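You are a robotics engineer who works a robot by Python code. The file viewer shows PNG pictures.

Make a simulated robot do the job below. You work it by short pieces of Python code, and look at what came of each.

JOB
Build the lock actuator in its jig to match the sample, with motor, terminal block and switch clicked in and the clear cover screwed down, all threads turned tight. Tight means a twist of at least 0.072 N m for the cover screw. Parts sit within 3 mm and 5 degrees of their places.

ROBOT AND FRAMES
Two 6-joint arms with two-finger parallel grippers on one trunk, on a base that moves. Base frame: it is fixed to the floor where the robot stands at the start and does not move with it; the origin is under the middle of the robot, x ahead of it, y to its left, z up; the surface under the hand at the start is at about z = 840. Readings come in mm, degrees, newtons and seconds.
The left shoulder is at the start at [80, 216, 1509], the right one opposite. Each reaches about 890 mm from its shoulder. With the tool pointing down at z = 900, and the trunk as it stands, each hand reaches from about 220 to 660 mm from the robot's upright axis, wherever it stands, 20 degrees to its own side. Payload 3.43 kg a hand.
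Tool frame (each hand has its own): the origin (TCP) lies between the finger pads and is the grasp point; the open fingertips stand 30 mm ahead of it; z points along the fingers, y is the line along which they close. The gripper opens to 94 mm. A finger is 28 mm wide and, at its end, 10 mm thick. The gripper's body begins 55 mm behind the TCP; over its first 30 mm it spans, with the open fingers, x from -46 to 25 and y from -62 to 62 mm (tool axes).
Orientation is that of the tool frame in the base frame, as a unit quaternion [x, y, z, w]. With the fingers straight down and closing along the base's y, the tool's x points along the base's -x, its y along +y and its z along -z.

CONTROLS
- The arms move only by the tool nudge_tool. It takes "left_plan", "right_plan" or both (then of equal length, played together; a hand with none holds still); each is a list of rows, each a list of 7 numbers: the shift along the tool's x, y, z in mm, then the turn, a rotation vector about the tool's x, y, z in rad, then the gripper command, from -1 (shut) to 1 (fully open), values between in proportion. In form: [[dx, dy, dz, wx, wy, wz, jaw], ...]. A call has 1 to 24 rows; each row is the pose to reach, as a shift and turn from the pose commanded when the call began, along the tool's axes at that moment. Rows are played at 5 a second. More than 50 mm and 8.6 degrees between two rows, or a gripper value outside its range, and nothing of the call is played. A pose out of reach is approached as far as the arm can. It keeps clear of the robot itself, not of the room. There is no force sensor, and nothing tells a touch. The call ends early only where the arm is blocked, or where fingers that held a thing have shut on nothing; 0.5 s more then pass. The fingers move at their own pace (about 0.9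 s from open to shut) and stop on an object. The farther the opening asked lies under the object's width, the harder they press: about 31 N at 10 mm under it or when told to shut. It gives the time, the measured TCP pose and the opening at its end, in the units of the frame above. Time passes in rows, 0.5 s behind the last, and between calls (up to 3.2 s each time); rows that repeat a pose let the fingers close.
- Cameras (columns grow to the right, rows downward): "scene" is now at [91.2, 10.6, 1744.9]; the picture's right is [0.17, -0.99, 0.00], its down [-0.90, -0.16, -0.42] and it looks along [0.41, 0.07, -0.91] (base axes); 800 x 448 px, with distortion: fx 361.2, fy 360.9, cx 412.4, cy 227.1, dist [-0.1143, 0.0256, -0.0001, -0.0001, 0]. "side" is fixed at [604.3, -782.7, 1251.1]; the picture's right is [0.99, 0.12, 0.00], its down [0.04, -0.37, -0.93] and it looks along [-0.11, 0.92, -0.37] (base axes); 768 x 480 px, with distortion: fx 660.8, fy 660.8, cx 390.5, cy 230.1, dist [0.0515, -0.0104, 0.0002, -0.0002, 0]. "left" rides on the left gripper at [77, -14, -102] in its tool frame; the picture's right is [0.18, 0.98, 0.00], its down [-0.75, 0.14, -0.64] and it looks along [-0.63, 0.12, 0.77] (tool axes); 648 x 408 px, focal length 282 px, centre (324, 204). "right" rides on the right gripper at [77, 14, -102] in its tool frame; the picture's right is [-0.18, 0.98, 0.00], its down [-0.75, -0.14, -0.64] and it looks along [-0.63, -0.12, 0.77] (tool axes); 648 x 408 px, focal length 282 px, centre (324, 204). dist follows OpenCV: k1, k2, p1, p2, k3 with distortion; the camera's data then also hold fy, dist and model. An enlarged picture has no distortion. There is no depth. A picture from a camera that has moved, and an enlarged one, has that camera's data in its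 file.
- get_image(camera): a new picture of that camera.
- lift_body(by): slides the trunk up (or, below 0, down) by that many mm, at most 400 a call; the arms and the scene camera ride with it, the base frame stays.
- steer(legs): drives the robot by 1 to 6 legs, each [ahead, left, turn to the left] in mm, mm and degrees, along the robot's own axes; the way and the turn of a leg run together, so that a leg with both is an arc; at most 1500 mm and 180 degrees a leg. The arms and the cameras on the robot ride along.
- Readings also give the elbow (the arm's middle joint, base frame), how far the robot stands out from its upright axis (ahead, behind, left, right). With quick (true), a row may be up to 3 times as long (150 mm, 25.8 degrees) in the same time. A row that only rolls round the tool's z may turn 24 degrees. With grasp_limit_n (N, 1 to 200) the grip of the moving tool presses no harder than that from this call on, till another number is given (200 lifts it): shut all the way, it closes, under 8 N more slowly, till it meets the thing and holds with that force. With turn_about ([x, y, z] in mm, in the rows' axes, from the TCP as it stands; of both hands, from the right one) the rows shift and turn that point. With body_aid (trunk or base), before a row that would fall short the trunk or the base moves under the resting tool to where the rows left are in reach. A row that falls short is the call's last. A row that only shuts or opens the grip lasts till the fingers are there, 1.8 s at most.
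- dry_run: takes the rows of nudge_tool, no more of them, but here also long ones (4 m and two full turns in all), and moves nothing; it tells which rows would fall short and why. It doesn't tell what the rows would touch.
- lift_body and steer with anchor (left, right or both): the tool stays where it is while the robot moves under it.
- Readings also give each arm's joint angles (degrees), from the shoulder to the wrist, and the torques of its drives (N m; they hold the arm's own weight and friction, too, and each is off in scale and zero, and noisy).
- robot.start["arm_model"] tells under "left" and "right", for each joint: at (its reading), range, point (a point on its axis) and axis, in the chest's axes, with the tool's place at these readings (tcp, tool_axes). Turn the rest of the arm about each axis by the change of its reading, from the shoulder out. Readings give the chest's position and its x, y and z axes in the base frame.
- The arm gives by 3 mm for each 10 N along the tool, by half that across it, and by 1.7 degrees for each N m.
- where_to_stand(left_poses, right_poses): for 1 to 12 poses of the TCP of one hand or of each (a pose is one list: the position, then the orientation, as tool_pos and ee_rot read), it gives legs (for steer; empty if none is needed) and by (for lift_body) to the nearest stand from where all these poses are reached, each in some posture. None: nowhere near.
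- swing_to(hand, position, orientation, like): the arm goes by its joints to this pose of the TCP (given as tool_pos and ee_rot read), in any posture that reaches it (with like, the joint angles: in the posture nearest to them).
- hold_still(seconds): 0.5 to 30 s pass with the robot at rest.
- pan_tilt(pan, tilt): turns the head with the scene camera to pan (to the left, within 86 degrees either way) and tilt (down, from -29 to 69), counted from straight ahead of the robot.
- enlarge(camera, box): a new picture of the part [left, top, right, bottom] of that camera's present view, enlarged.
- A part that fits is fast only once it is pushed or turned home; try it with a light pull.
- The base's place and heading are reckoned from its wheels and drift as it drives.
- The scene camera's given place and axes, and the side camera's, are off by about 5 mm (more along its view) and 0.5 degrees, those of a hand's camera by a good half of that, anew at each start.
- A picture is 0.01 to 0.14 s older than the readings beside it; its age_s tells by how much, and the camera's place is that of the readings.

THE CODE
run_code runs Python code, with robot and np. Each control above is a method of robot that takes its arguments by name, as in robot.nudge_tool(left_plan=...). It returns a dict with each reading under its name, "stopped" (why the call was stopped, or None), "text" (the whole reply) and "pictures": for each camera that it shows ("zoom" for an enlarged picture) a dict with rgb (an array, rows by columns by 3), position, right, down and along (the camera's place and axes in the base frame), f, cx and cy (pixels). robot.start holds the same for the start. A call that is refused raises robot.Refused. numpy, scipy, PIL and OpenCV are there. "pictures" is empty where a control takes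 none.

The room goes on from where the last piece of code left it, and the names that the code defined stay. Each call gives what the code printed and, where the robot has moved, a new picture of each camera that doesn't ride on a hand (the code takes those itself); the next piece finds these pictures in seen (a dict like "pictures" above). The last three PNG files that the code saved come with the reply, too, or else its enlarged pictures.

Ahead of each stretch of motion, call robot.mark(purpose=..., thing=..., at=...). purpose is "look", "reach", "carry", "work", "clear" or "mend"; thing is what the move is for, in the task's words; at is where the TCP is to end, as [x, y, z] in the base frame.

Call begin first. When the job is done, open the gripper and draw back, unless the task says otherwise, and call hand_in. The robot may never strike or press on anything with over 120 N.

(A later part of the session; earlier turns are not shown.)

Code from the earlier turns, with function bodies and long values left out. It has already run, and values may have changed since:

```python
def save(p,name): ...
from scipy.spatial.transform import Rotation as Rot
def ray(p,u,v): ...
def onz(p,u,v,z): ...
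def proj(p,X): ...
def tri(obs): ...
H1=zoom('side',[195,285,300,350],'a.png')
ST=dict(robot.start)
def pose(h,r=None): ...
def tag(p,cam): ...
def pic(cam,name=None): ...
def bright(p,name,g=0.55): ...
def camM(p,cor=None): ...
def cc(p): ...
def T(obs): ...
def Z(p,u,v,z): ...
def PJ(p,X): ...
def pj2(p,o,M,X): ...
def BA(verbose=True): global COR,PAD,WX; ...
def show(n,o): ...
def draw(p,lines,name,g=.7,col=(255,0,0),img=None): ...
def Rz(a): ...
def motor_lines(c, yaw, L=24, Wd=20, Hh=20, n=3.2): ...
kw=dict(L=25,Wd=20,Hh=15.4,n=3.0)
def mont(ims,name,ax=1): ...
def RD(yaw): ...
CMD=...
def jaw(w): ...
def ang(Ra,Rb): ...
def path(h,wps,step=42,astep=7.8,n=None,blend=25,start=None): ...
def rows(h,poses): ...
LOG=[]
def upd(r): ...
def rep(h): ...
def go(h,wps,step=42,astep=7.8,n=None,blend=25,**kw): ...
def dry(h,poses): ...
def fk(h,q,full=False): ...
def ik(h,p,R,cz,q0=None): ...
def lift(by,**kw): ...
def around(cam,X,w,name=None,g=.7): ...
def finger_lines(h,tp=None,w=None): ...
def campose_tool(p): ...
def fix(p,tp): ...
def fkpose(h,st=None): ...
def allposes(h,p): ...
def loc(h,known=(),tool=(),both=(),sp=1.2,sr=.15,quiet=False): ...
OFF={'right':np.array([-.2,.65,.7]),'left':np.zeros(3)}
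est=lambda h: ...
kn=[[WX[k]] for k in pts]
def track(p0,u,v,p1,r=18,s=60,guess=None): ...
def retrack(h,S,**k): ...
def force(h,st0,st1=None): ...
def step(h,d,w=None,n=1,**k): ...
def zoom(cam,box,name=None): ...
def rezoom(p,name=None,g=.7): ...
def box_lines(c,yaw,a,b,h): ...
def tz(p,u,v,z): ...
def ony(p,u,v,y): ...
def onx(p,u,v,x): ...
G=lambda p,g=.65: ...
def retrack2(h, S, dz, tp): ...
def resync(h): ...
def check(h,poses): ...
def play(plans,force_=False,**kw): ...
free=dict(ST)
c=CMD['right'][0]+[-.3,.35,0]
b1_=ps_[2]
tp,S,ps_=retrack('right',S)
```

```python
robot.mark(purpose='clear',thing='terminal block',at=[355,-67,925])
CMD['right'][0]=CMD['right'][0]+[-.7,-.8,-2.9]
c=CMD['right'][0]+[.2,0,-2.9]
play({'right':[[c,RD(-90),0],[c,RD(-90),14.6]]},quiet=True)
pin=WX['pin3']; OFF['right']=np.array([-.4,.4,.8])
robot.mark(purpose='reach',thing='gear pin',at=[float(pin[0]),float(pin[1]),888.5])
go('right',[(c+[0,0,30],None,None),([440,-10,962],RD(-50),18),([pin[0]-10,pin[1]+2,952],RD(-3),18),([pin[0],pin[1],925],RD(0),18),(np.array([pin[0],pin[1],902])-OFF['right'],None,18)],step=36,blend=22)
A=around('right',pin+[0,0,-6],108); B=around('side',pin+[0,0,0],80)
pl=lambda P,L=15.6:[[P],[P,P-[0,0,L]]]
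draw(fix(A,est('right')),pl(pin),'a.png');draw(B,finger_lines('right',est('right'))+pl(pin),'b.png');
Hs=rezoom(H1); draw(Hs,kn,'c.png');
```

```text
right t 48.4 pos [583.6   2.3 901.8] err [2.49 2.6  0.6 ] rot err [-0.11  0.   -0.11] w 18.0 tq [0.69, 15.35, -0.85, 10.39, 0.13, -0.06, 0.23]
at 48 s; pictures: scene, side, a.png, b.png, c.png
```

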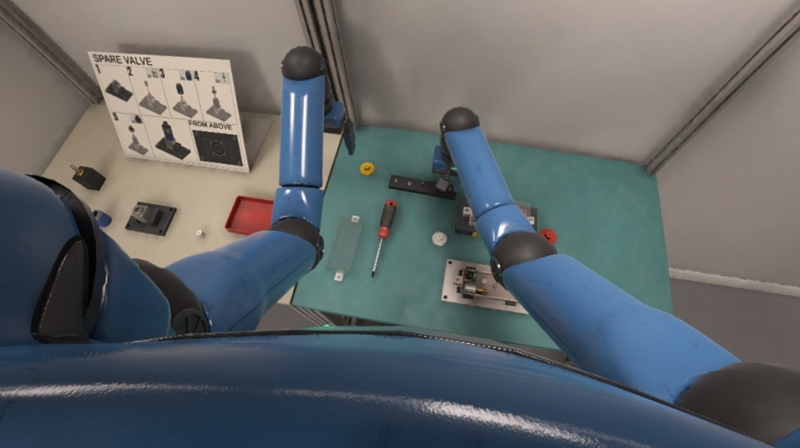

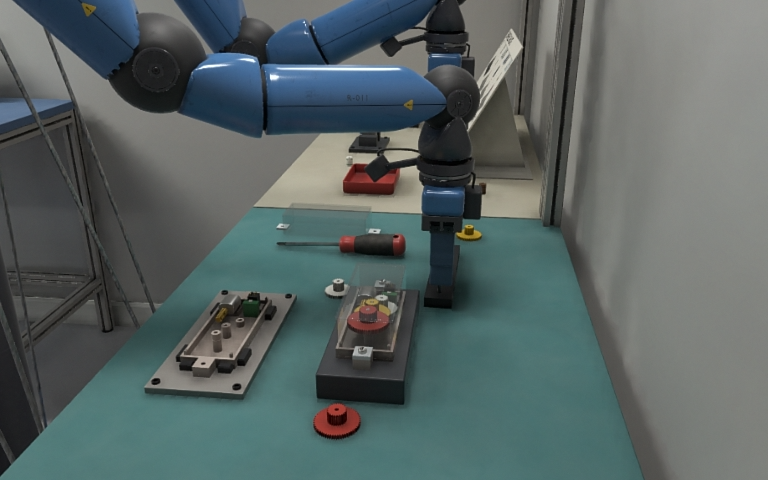

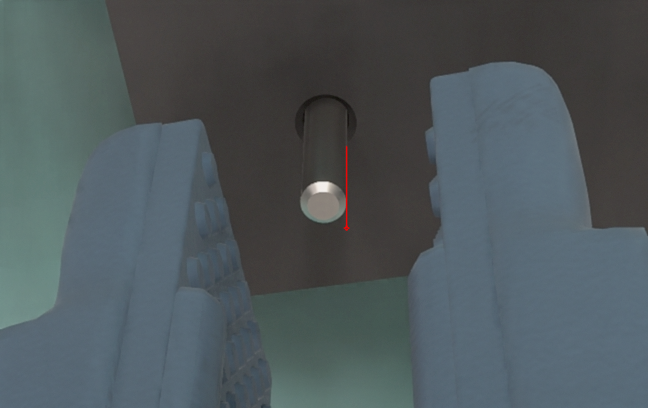

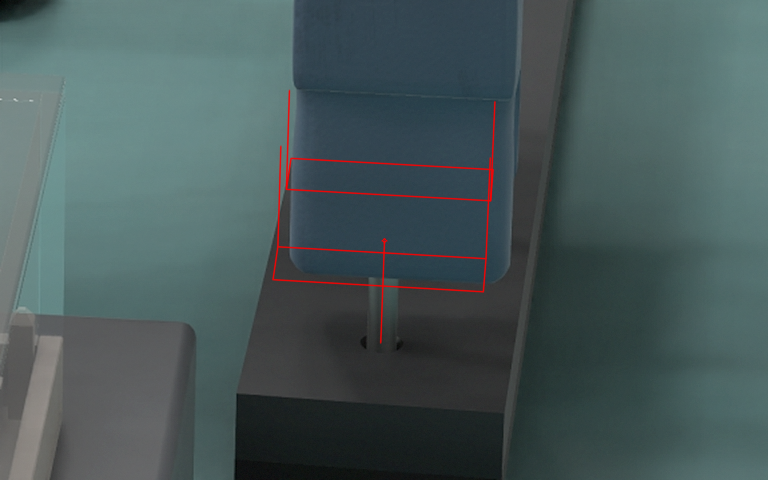

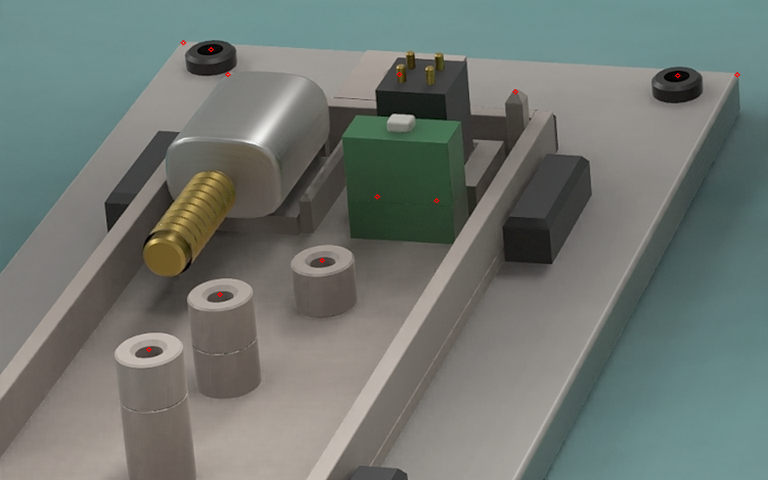

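```python
Ap,Bp=A,B
n1=rezoom(b1_)
for nm,uv in (('worm',(40,450)),('motor corner',(190,300)),('motor left',(48,300)),('motor back',(150,190)),('button',(377,255)),('rib',(236,385)),('boss',(260,459))):
    print(nm,np.array(track(b1_,*uv,n1,s=25))-uv)
mont([G(b1_),G(n1)],'a.png')
n2=around('scene',[338,-90,860],60); draw(n2,motor_lines(np.array([326.8,-79.6,860.8]),90,**kw)+kn,'b.png',1)
print([ (l[1]['t'],l[1]['right_width']) for l in LOG[-3:]])
```

```text
worm [-11.69  -1.98]
weak match 0.44 (190, 300)
motor corner [-0.66 25.  ]
motor left [-4.29 -4.9 ]
motor back [-3.79 -1.87]
button [-0.13 -2.16]
weak match 0.6 (236, 385)
rib [-19.54  19.09]
boss [-0.38 -1.74]
[(43.9, 10.8), (44.9, 14.8), (48.4, 18.0)]
at 48 s; pictures: a.png, b.png
```

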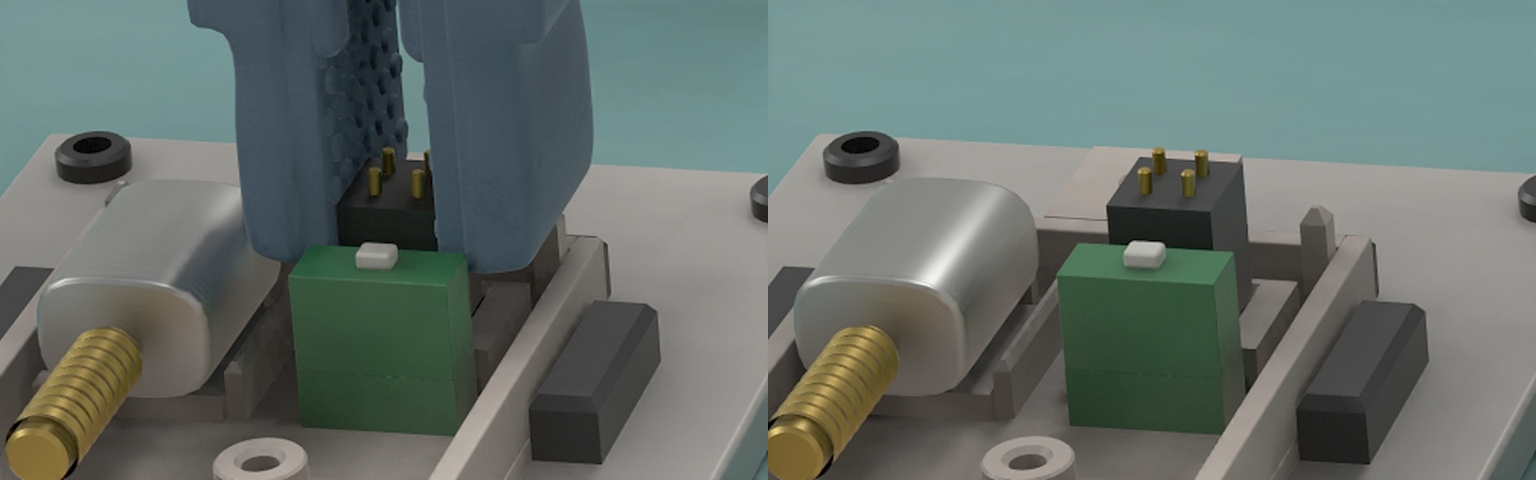

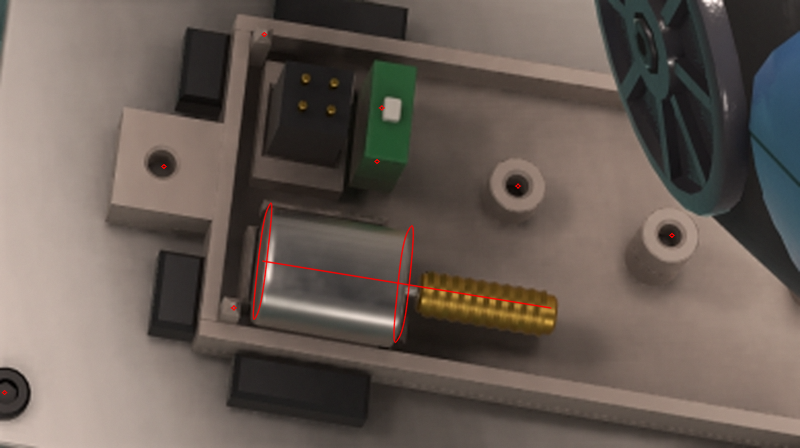

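```python
A,B=Ap,Bp
tp=loc('right',[(A,323,203,pin),(A,325.5,123,[pin[0]+.1,pin[1]+.1,854])],sp=.8)
zf=ony(B,400,279.5,tp[0][1]-9-7)[2]; print('tip z by side',zf, ony(B,291,250,tp[0][1]-13),ony(B,511,255,tp[0][1]-13)); allposes('right',A)
OFF['right']=tp[0]-CMD['right'][0]
g=np.array([pin[0],pin[1],888.5])-OFF['right']
play({'right':[[g+[0,0,8],RD(0),16],[g,RD(0),14],[g,RD(0),0]]})
A=rezoom(A); B=rezoom(B)
draw(fix(A,est('right')),pl(pin),'a.png',.55);draw(B,finger_lines('right',est('right'))+pl(pin),'b.png',.55);
```

```text
loc [583.65   1.75 901.86] vs cmd [2.54 2.04 0.66] vs read [ 0.05 -0.55  0.06] rot [-0.12 -0.01 -0.11] res mm [-0.05 -0.02  0.02  0.03] []
tip z by side 870.7347425960751 [568.67 -11.25 872.72] [598.12 -11.25 873.84]
  cmd [581.11  -0.3  901.2 ] [0. 0. 0.]
  read [583.6   2.3 901.8] [-0.11  0.   -0.11]
  cam [580.74   2.24 901.09] [-0.12  0.11 -0.15]
  fk [581.63   0.87 902.72] [-0.19 -0.08 -0.09]
right t 49.8 pos [579.2   0.1 887.9] err [1.03 2.04 0.06] rot err [-0.11  0.   -0.11] w 2.6 tq [1.12, 15.99, -0.49, 9.48, 0.1, 0.03, 0.18]
at 50 s; pictures: scene, side, a.png, b.png
```

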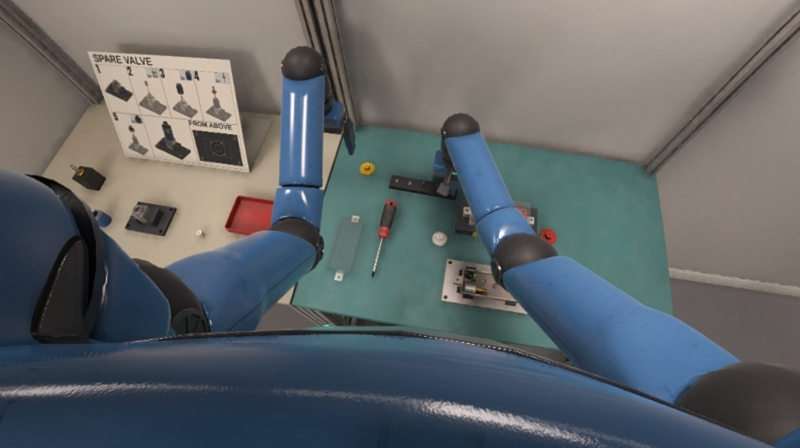

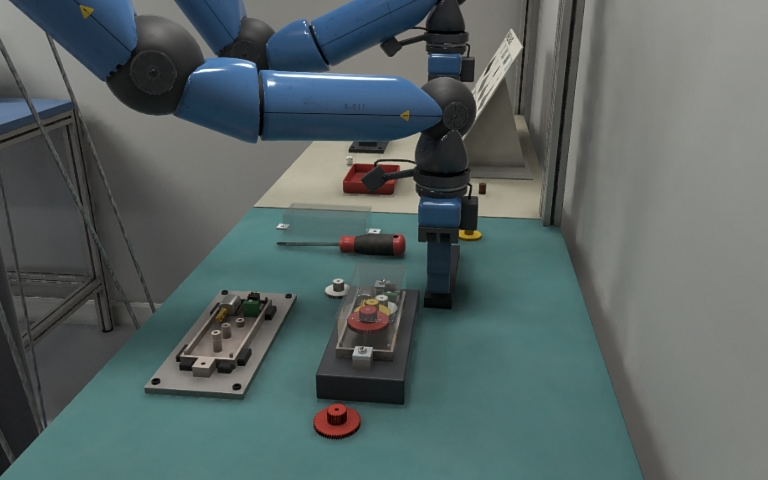

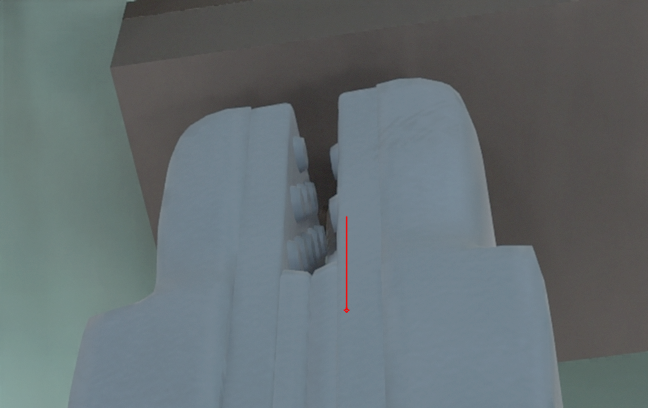

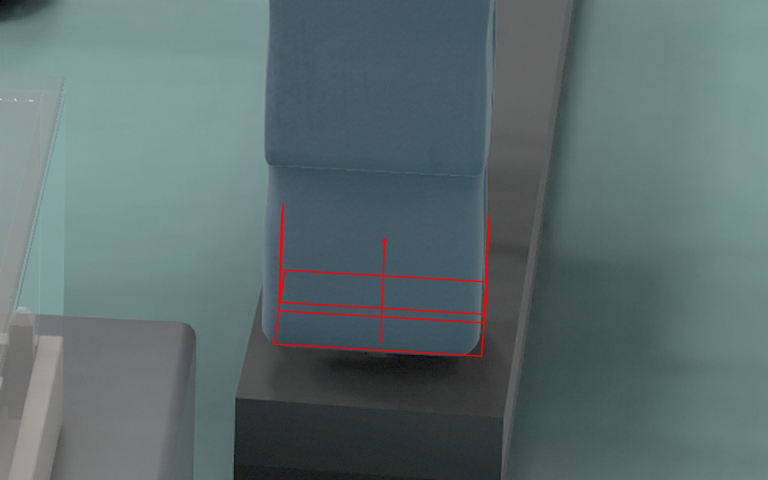

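```python
bs=WX['b1']; robot.mark(purpose='carry',thing='gear pin',at=[float(bs[0]),float(bs[1]),895])
OFF['right']=np.array([0,1.2,.3]); c=CMD['right'][0]
tg=np.array([bs[0]-1,bs[1],909])-OFF['right']
ps=[[c+[0,0,7],RD(0),0],[c+[0,0,18],RD(0),0]]
ps+=path('right',[([c[0],c[1],950],None,None),([440,-8,950],None,None),([tg[0],tg[1],942],None,None),(tg,None,None)],step=38,blend=24,start=ps[-1])
play({'right':ps})
def housing_look(X,wside=70):
    A=around('right',X,280); B=around('side',X,wside); A2=around('right',X,80)
    draw(fix(A,est('right')),kn,'a.png');draw(B,kn,'b.png',.6); bright(A2,'c.png',.6); return A,B,A2
A,B,A2=housing_look(bs+[0,0,7])
```

```text
right t 53.0 pos [ 347.8 -110.8  908.5] err [-0.13  1.37 -0.2 ] rot err [-0.11 -0.23 -0.11] w 2.6 tq [0.33, 4.52, -1.0, 10.36, 0.16, -0.02, 0.18]
at 53 s; pictures: scene, side, a.png, b.png, c.png
```

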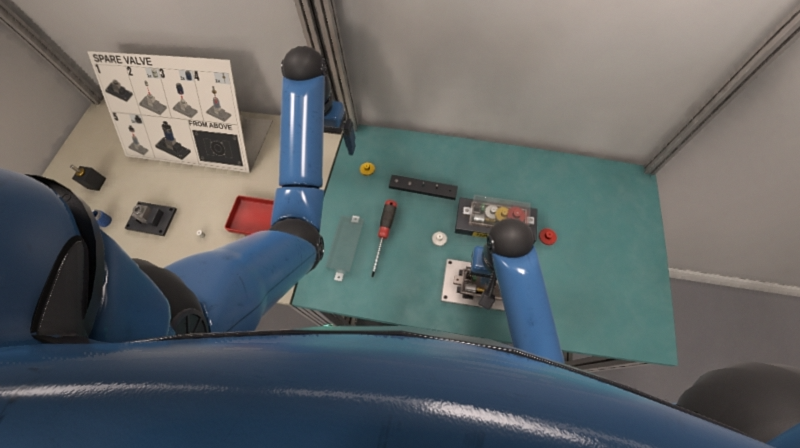

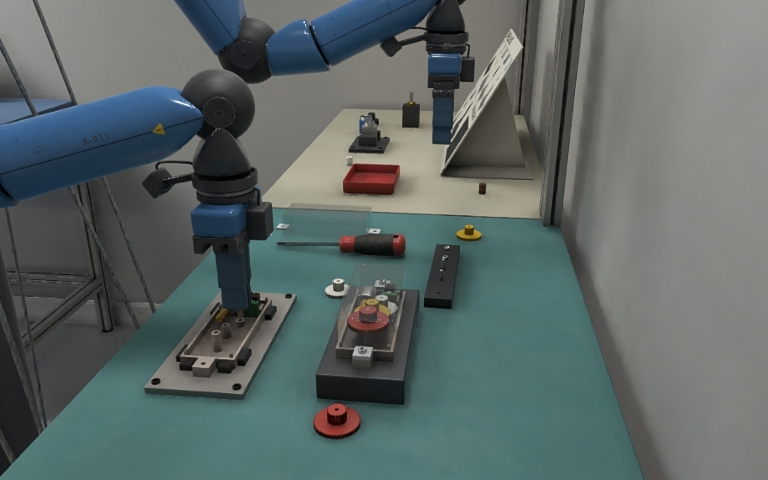

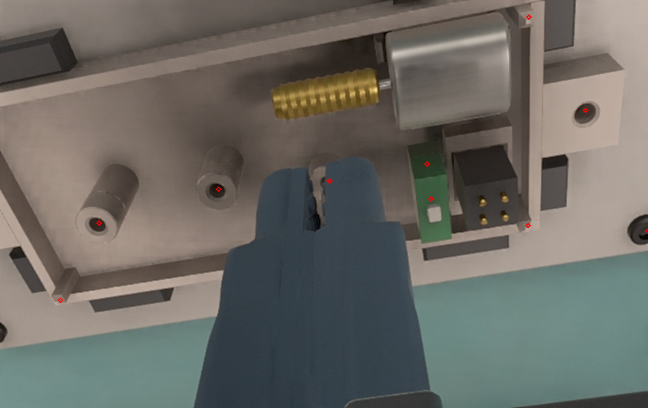

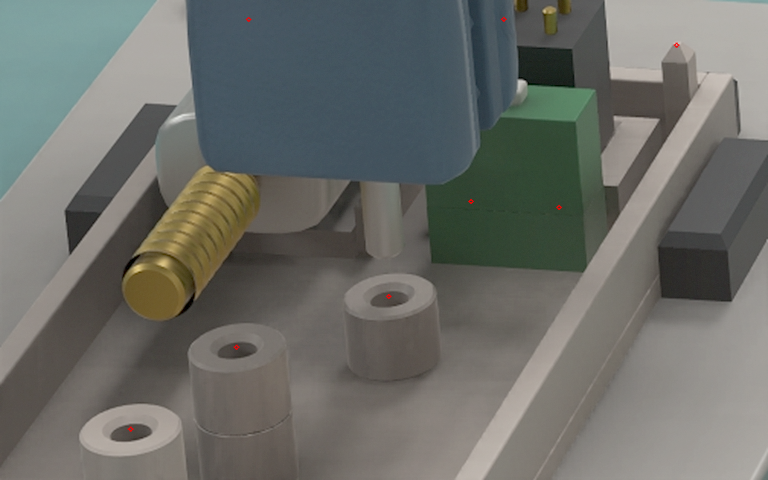

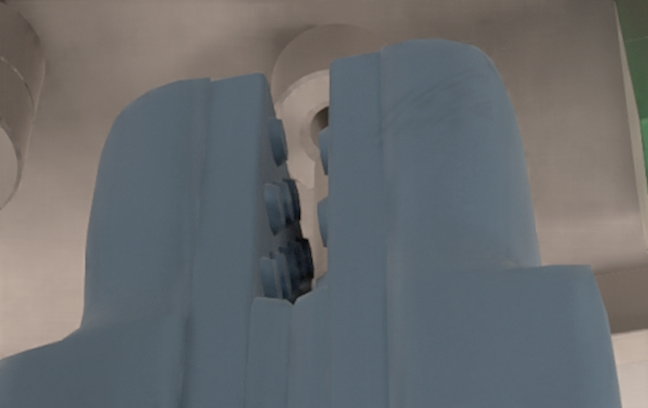

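```python
SH=dict(known=[(A,218,190,WX['b2']),(A,97.5,223.5,WX['b3']),(A,586,114,WX['earL']),(A,60,299,WX['postFR']),(A,527,228,WX['postFL']),(A,529,19,WX['postNL'])])
tp=loc('right',**SH); tpH=tp
yp=(tp[0]+tp[1]@[0,0,45])[1]
pb=ony(B,383.5,251,yp); pt_=ony(B,380,185,yp); hole=ony(B,389.5,296,bs[1]); print(pb,pt_,hole)
Af=fix(A,tp); print('motor front shaft',Z(Af,389,84,860.8),'worm tip',Z(Af,274,104,860.8),'button',Z(Af,434,214,870.3),'blockpins',Z(Af,484,202,874.8),Z(Af,505,218,874.8))
```

```text
loc [ 347.48 -110.59  908.63] vs cmd [-0.45  1.57 -0.07] vs read [-0.32  0.21  0.13] rot [-0.32 -0.23  0.16] res mm [-0.05  0.    0.18 -0.01 -0.09 -0.26 -0.12  0.19  0.12 -0.1  -0.01  0.15] []
[ 348.79 -110.84  863.19] [ 349.06 -110.84  871.33] [ 349.06 -110.97  857.71]
motor front shaft [325.78 -92.76 860.8 ] worm tip [ 325.5  -119.44  860.8 ] button [355.48 -86.19 870.3 ] blockpins [351.68 -74.84 874.8 ] [356.88 -70.12 874.8 ]
at 53 s; pictures: none, as the robot has not moved
```

```python
B3_=around('side',bs+[0,0,7],26)
def vlines(P,r=2,L=10,lean=0): return [[P+[s*r,0,0],P+[s*r+L*np.tan(np.radians(lean)),0,L]] for s in(-1,1)]
a=B3_['rgb'].astype(float); im=np.clip((a-30)*3,0,255).astype(np.uint8)
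draw(B3_,vlines(pb,2.6),'a.png',img=im);
```

```text
at 53 s; pictures: a.png
```

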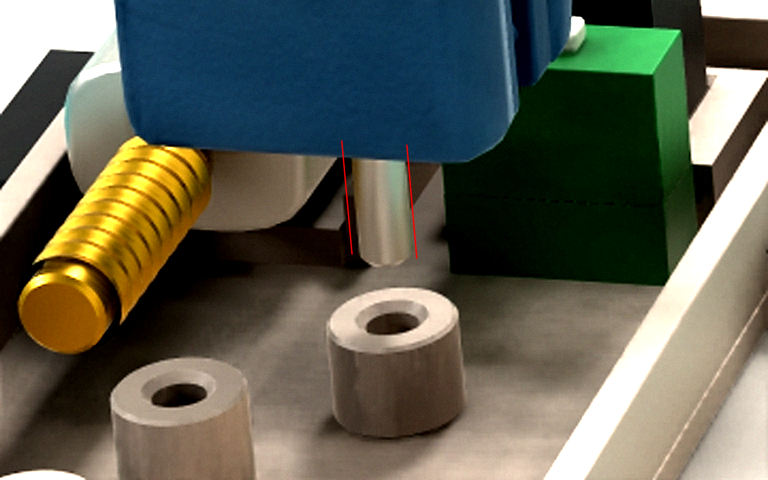

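```python
def Rv(x=0,y=0,z=0): return Rot.from_rotvec(np.radians([x,y,z])).as_matrix()
free=dict(ST); Rn=Rv(y=-.7)@RD(0); c=CMD['right'][0]+[.22-.55,-.1,0]
play({'right':[[c+[0,0,z],Rn,0] for z in (-2.5,-5,-7.5,-10)]})
tp,S,ps_=retrack2('right',SH,np.array([0,0,-10]),(tp[0],Rn)); print(force('right',free))
B3_=rezoom(B3_,'a.png',.6)
```

```text
right t 54.2 pos [ 347.2 -109.7  900.1] err [-0.4   2.57  1.4 ] rot err [-0.11  0.01 -0.23] w 2.6 tq [1.5, 4.41, -1.12, 10.08, 0.15, 0.03, 0.09]
loc [ 347.39 -110.93  899.98] vs cmd [-0.21  1.34  1.28] vs read [ 0.19 -1.23 -0.12] rot [-0.31  0.01  0.05] res mm [-0.11 -0.04  0.15 -0.02 -0.05 -0.25 -0.06  0.22  0.1  -0.1  -0.04  0.23] []
[ 0.44 -0.38 -0.99]
at 54 s; pictures: scene, side, a.png
```

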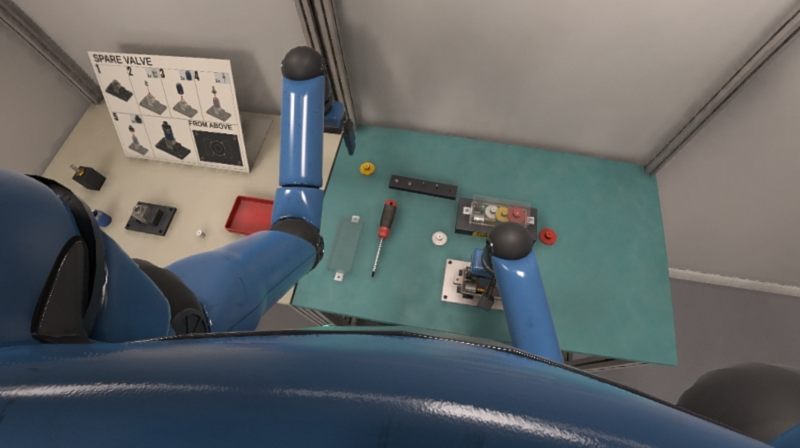

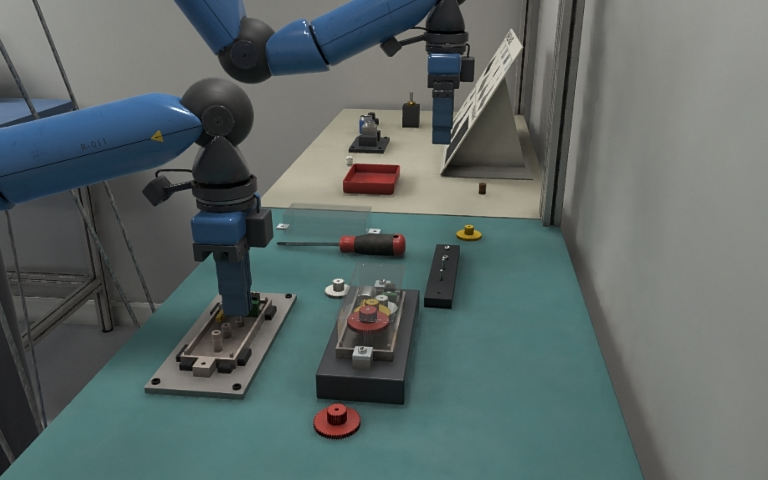

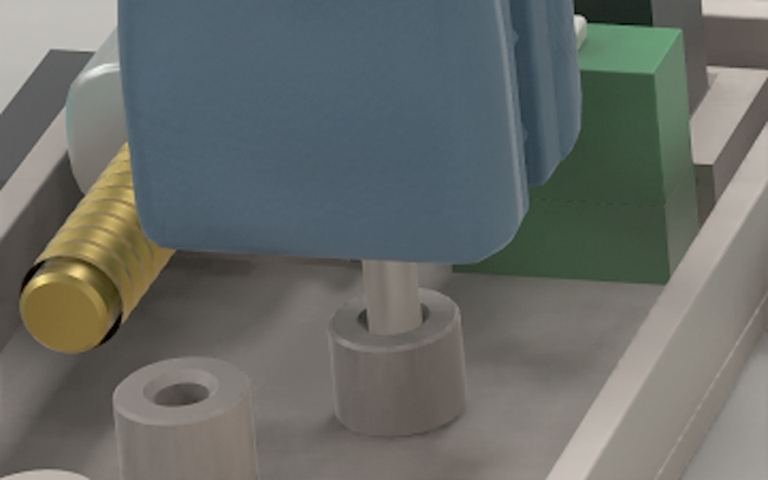

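```python
robot.mark(purpose='work',thing='gear pin',at=[float(bs[0]),float(bs[1]),895])
step('right',[0,0,-9.5],n=4)
tp,S,ps_=retrack2('right',S,np.array([0,0,-5]),tp); print(force('right',free)); b1_=rezoom(B3_)
if tp[0][2]<896.5:
    step('right',[0,0,tp[0][2]+1.5-CMD['right'][0][2]],n=2)
    tp,S,ps_=retrack('right',S); print(force('right',free))
b2_=rezoom(B3_); print('housing shift px',np.array(track(b1_,181,390,b2_))-[181,390])
mont([G(b1_),G(b2_)],'a.png')
```

```text
right t 55.4 pos [ 348.2 -109.6  895.5] err [0.6  2.67 6.3 ] rot err [-0.11 -0.1  -0.23] w 2.6 tq [0.54, 2.38, -0.45, 4.26, 0.34, 0.42, 0.14]
loc [ 347.3  -110.87  895.4 ] vs cmd [-0.29  1.39  6.2 ] vs read [-0.9  -1.27 -0.1 ] rot [-0.34 -0.11 -0.02] res mm [-0.1  -0.12  0.12 -0.05 -0.04 -0.2  -0.08  0.38  0.11 -0.14 -0.04  0.28] []
[  2.5    1.63 -18.83]
right t 56.2 pos [ 347.4 -111.3  899.3] err [-0.2   0.97  2.4 ] rot err [ 0.   -0.1  -0.23] w 2.6 tq [1.4, 5.32, -1.11, 10.49, -0.14, 0.19, 0.05]
loc [ 347.31 -111.16  898.14] vs cmd [-0.29  1.1   1.24] vs read [-0.09  0.14 -1.16] rot [-0.21 -0.1   0.01] res mm [-0.11 -0.11  0.18 -0.02 -0.07 -0.25 -0.05  0.33  0.05 -0.14  0.03  0.27] []
[ 1.65 -1.22  0.02]
housing shift px [-3.68  3.9 ]
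at 56 s; pictures: scene, side, a.png
```

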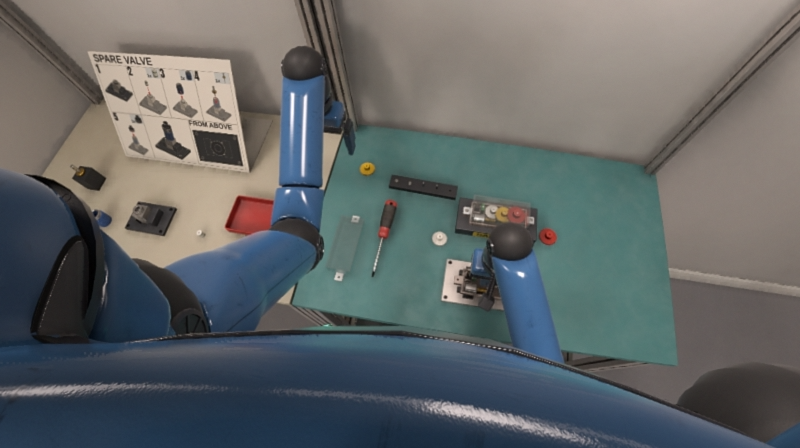

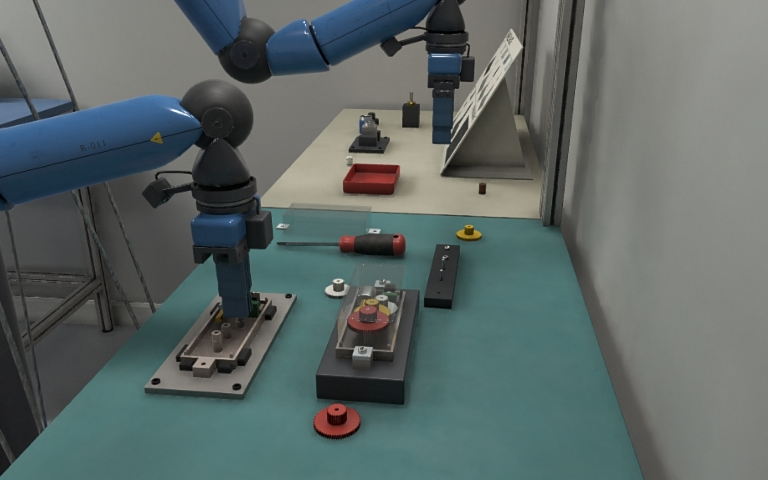

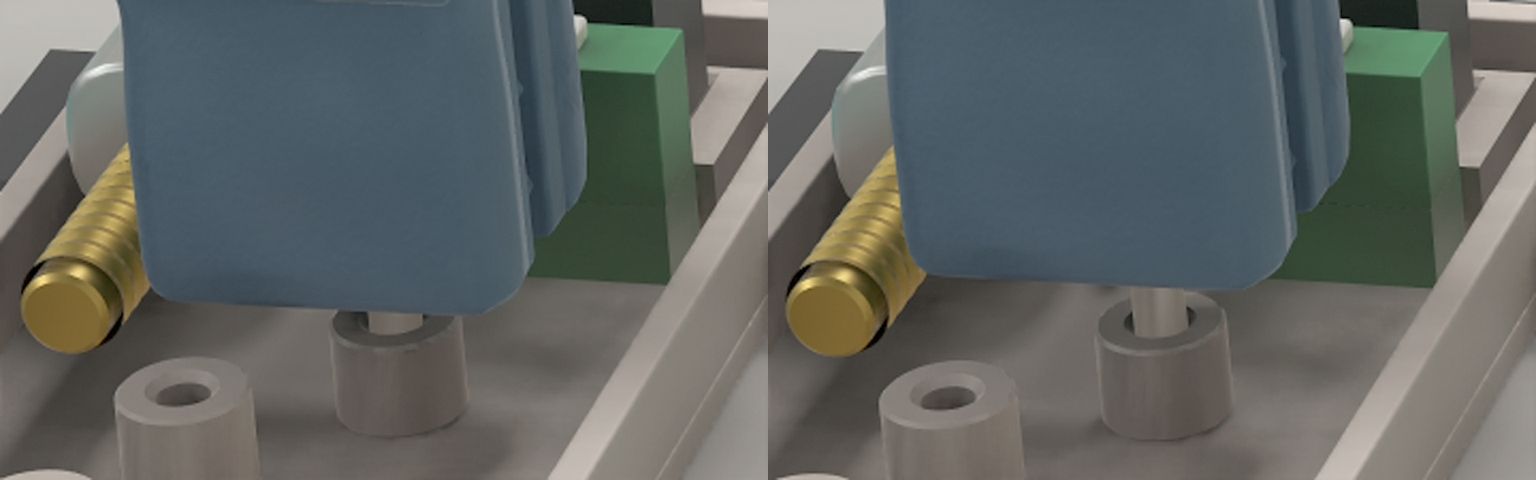

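```python
c=CMD['right'][0]+[0,0,-3.4]
play({'right':[[c,Rn,0],[c,Rn,14]]},quiet=True)
robot.mark(purpose='mend',thing='motor',at=[326,-80,895.3])
OFF['right']=np.array([-.4,1.2,.8])
go('right',[(c+[0,0,19],RD(0),16),(np.array([326,-80.1,913])-OFF['right'],None,33),(np.array([326,-80.1,900.5])-OFF['right'],None,33)],step=16,blend=8)
A=around('right',[335,-95,860],300); B=around('side',[330,-85,865],60); A2=around('right',[326,-80,864],130)
draw(fix(A,est('right')),kn,'a.png');draw(B,finger_lines('right',est('right')),'b.png',.6); bright(A2,'c.png',.6)
```

```text
right t 59.0 pos [325.9 -79.4 899.3] err [-0.5  1.9 -0.4] rot err [-0.23 -0.23 -0.11] w 33.0 tq [1.3, 3.93, -1.05, 10.65, 0.2, -0.03, 0.11]
at 59 s; pictures: scene, side, a.png, b.png, c.png
```

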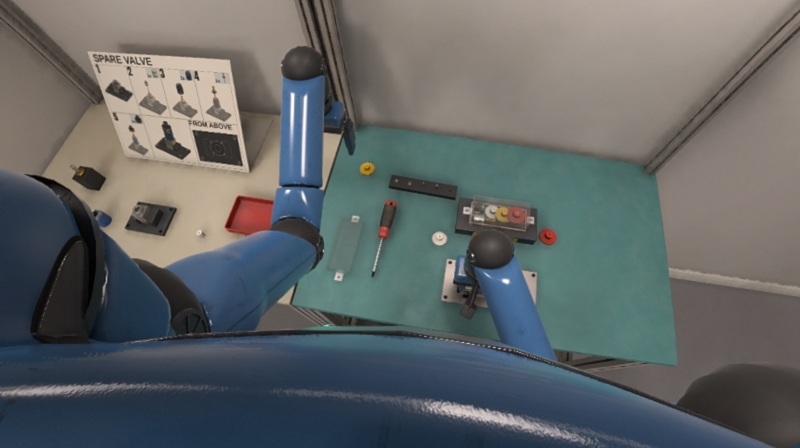

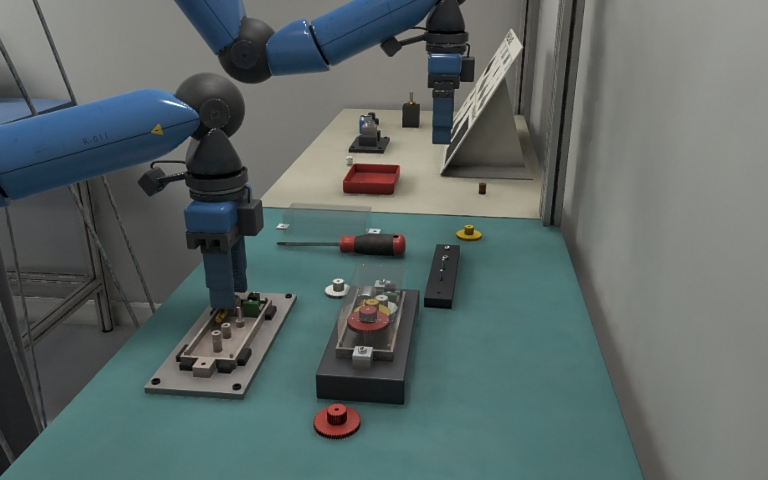

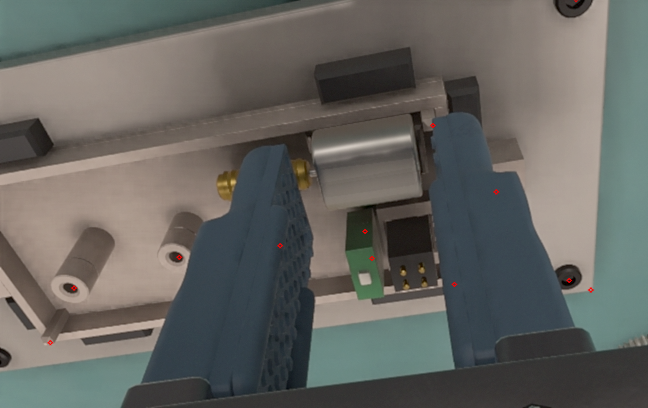

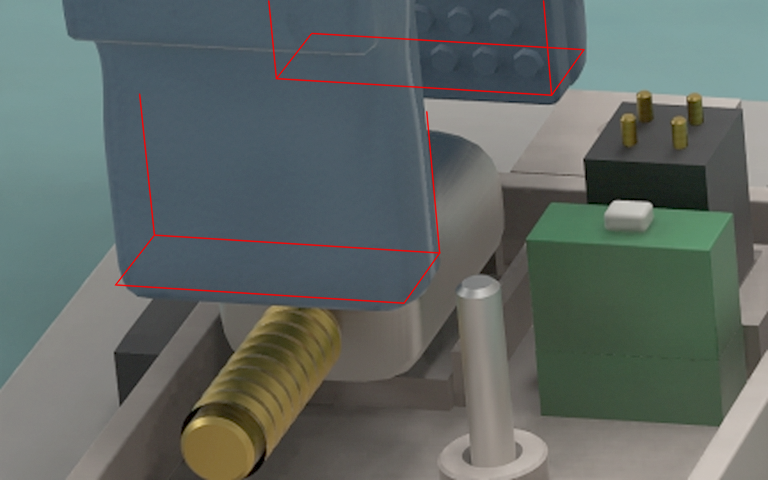

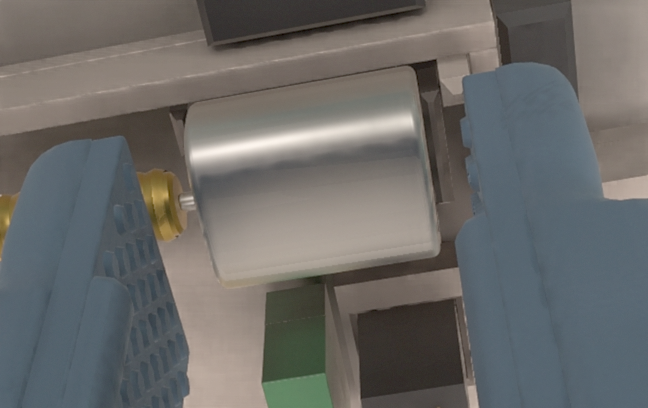

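```python
WX['btn']=np.array([355.3,-86.1,870.5]);WX['bp1']=np.array([351.6,-74.9,874.8]);WX['bp2']=np.array([356.7,-70.1,874.8])
S=dict(known=[(A,70.5,286,WX['b3']),(A,176,256,WX['b2']),(A,364,279,WX['btn']),(A,403.5,272,WX['bp1']),(A,424,284,WX['bp2'])],tool=[(B,551,103,[-13.84,17.4,30])])
tp=loc('right',**S)
Af=fix(A2,tp); print(Z(Af,198,201,860.8),Z(Af,432,165,861))
d=np.array([325.8,-80.0,895.4])-tp[0]; c=CMD['right'][0]+d; print(d); free=dict(ST)
play({'right':[[c,RD(0),33],[c,RD(0),0]]})
S=dict(known=[S['known'][i] for i in (0,1,2,3)])
tp,S,ps_=retrack2('right',S,d,tp); print(force('right',free))
A2=rezoom(A2);B=rezoom(B); mont([G(A2),G(B)],'a.png')
```

```text
loc [326.18 -79.39 899.52] vs cmd [-0.22  1.91 -0.18] vs read [0.28 0.01 0.22] rot [-0.47 -0.23  0.22] res mm [-0.06  0.17 -0.    0.12  0.29 -0.17  0.06  0.1   0.04  0.1   0.62 -0.5 ] []
[325.89 -93.18 860.8 ] [326.04 -66.69 861.  ]
[-0.38 -0.61 -4.12]
right t 59.9 pos [326.3 -80.3 896. ] err [0.28 1.61 0.42] rot err [-0.11 -0.23 -0.23] w 23.9 tq [2.06, 3.49, -0.84, 9.64, -0.1, -0.09, 0.06]
weak match 0.77 (176, 256)
loc [325.7  -79.82 897.05] vs cmd [-0.32  2.09  1.47] vs read [-0.6   0.48  1.05] rot [-0.31 -0.21 -0.01] res mm [ 0.01  0.28 -0.13  0.08  0.16 -0.34 -0.02 -0.06] []
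[ 0.66 -1.51 -2.66]
at 60 s; pictures: scene, side, a.png
```

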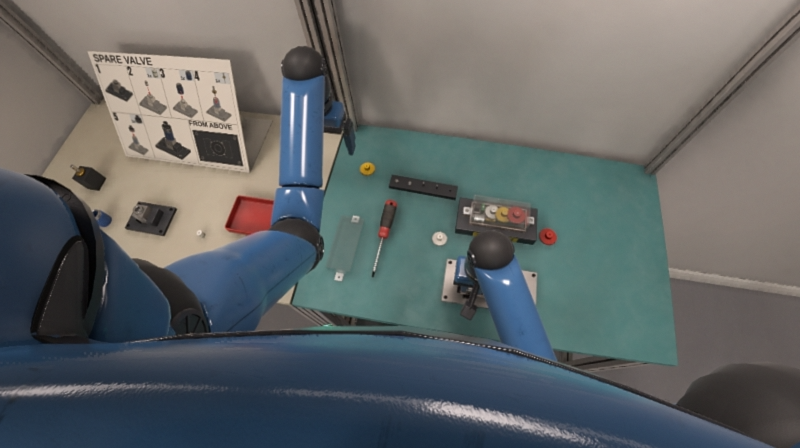

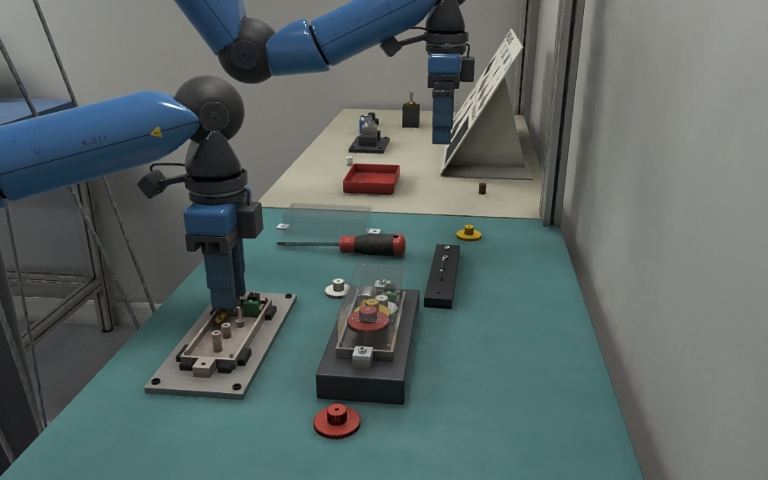

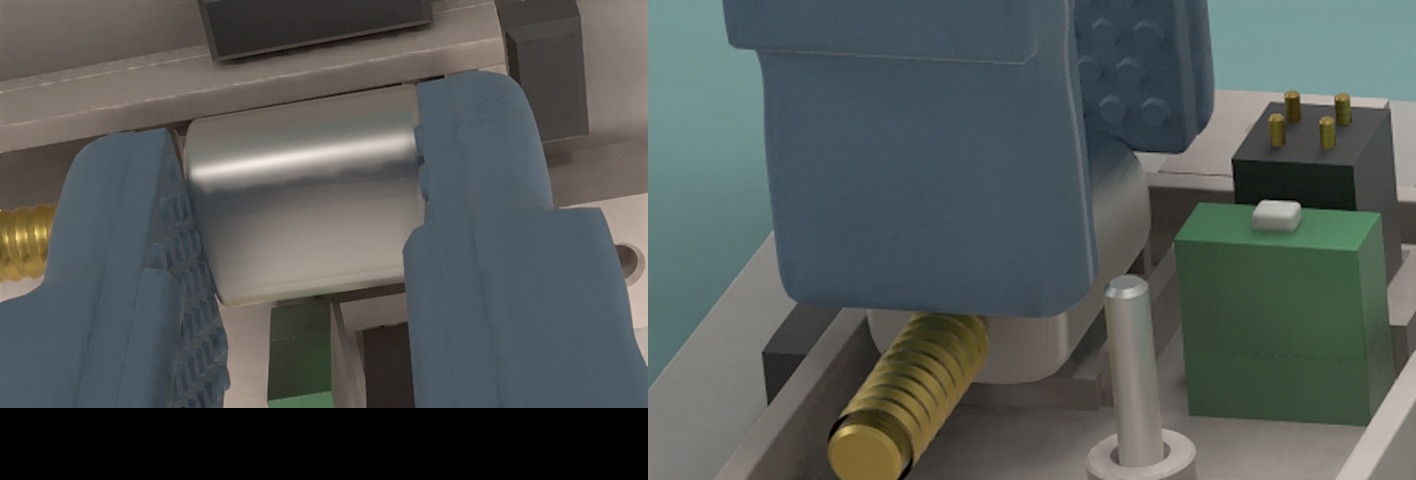

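```python
b1_=B
step('right',[0,0,3.0],n=2)
tp,S,ps_=retrack('right',S); print(force('right',free))
A2=rezoom(A2);B=rezoom(B); mont([G(A2),G(B)],'a.png')
for nm,uv in (('worm',(218,448)),('button',(628,214)),('finger',(535,140))): print(nm,np.array(track(b1_,*uv,B,s=40))-uv)
```

```text
right t 60.5 pos [327.  -80.6 898.4] err [ 0.98  1.31 -0.18] rot err [-0.11 -0.34 -0.23] w 23.9 tq [0.77, 4.1, -0.89, 9.15, -0.17, -0.48, 0.06]
loc [325.45 -79.63 897.86] vs cmd [-0.57  2.28 -0.72] vs read [-1.55  0.97 -0.54] rot [-0.31 -0.31  0.08] res mm [ 0.01  0.3  -0.06  0.11  0.11 -0.38 -0.04 -0.12] []
[-0.74 -2.07 -2.03]
worm [ -3.31 -14.18]
button [ -6.71 -10.97]
finger [ -3.4  -13.31]
at 61 s; pictures: scene, side, a.png
```

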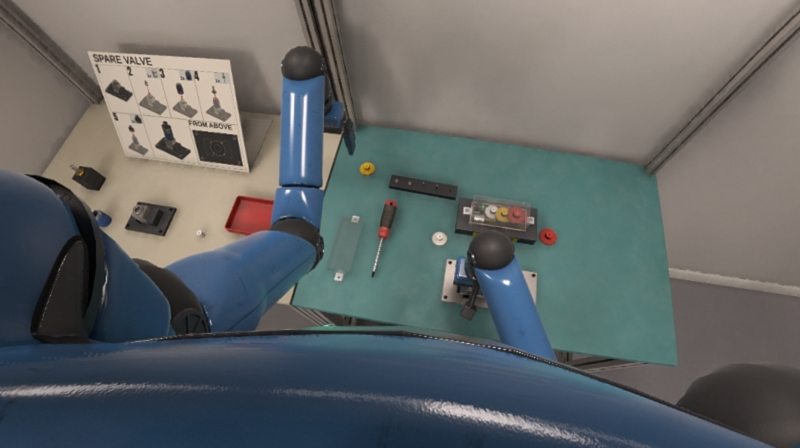

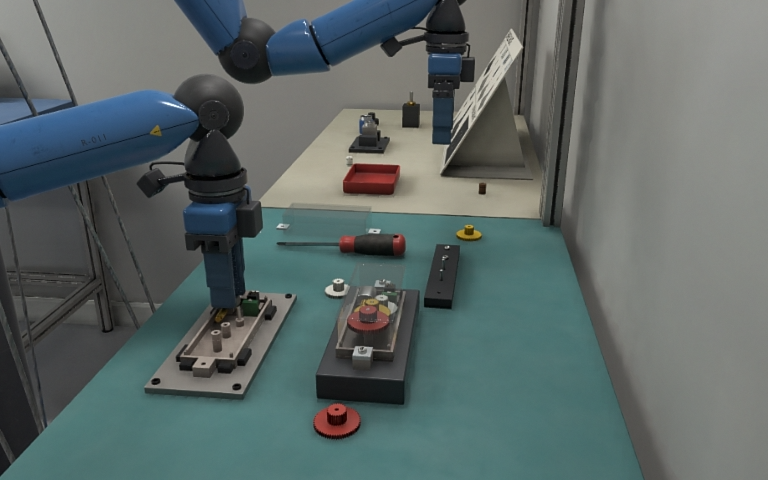

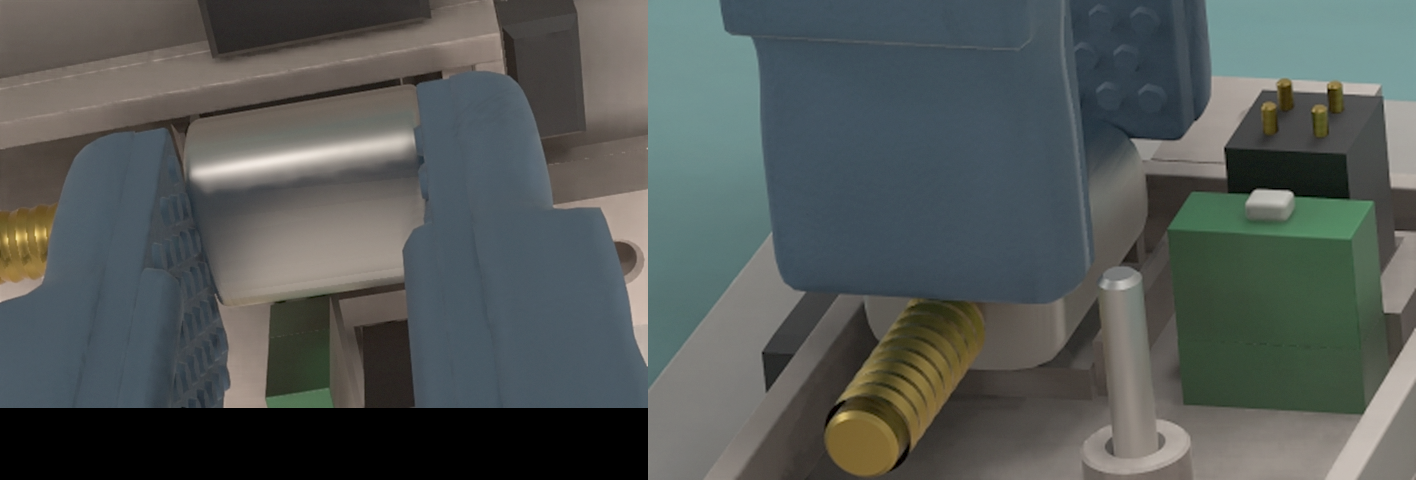

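```python
c=CMD['right'][0]
play({'right':[[c+d_,RD(0),0] for d_ in ([.9,0,-1.5],[1.8,0,-3],[1.8,0,-5.5],[1.8,0,-8.5])]})
tp,S,ps_=retrack('right',S); print(force('right',free))
A2=rezoom(A2);B=rezoom(B); mont([G(A2),G(B)],'a.png')
for nm,uv in (('worm',(218,448)),('button',(628,214)),('finger',(535,140))): print(nm,np.array(track(b1_,*uv,B,s=40))-uv)
```

```text
right t 61.6 pos [327.2 -78.9 896.5] err [-0.62  3.01  6.42] rot err [-0.23 -0.46 -0.34] w 23.8 tq [1.45, 2.99, -1.15, 4.1, 0.26, 0.48, 0.1]
loc [326.59 -79.23 896.84] vs cmd [-1.23  2.68  6.76] vs read [-0.61 -0.33  0.34] rot [-0.39 -0.43 -0.16] res mm [ 0.03  0.23 -0.12  0.07  0.17 -0.28 -0.08 -0.05] []
[  2.93   1.72 -19.5 ]
worm [ 9.53 -8.66]
button [-4.72 -1.09]
finger [10.14  0.35]
at 62 s; pictures: scene, side, a.png
```

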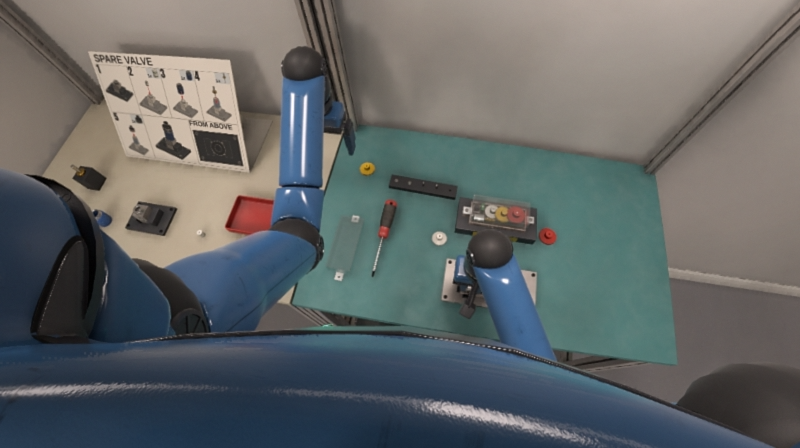

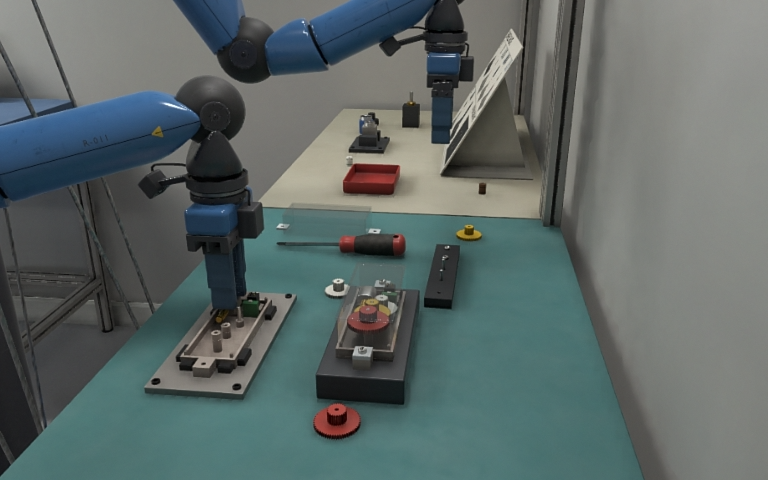

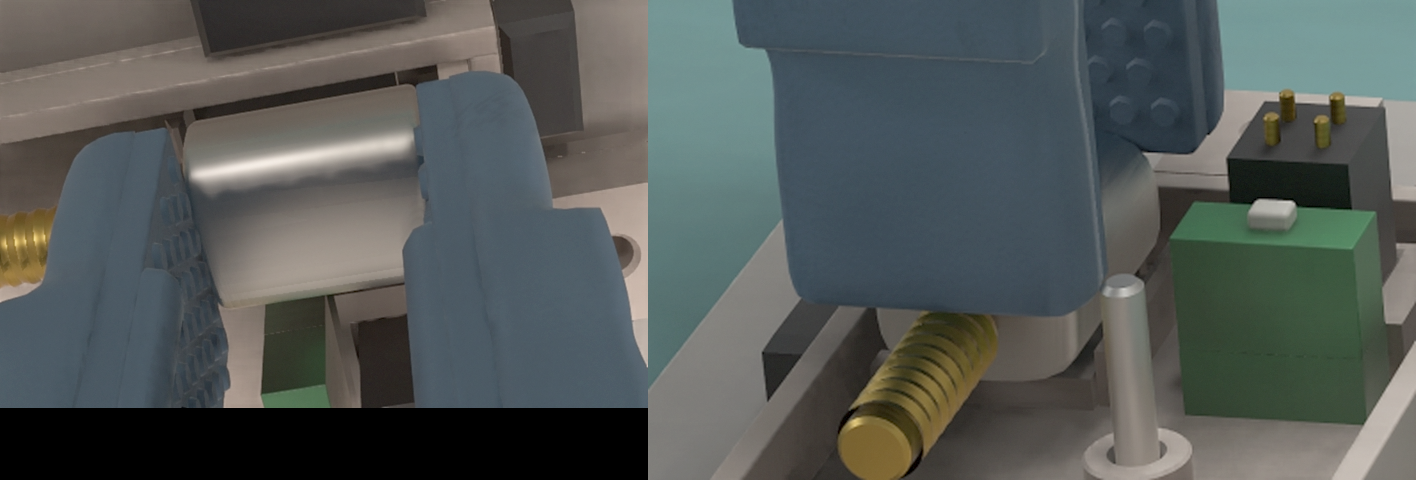

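```python
b1_=B
step('right',[0,0,9.6],n=3)
tp,S,ps_=retrack('right',S); print(force('right',free))
A2=rezoom(A2);B=rezoom(B); mont([G(A2),G(B)],'a.png')
for nm,uv in (('worm',(228,440)),('button',(624,213)),('finger',(545,140))): print(nm,np.array(track(b1_,*uv,B,s=45))-uv)
```

```text
right t 62.5 pos [326.9 -79.4 898.3] err [-0.92  2.51 -1.38] rot err [ 0.34 -0.11 -0.46] w 23.9 tq [1.76, 4.55, -0.81, 10.92, -0.74, -0.04, 0.0]
loc [326.11 -79.43 898.14] vs cmd [-1.71  2.49 -1.54] vs read [-0.79 -0.03 -0.16] rot [-0.01 -0.08  0.26] res mm [-0.04  0.37  0.01  0.2   0.12 -0.4  -0.09 -0.22] []
[ 2.12 -3.8   1.12]
worm [  0.71 -16.6 ]
button [  1.92 -18.86]
finger [  2.33 -22.78]
at 63 s; pictures: scene, side, a.png
```

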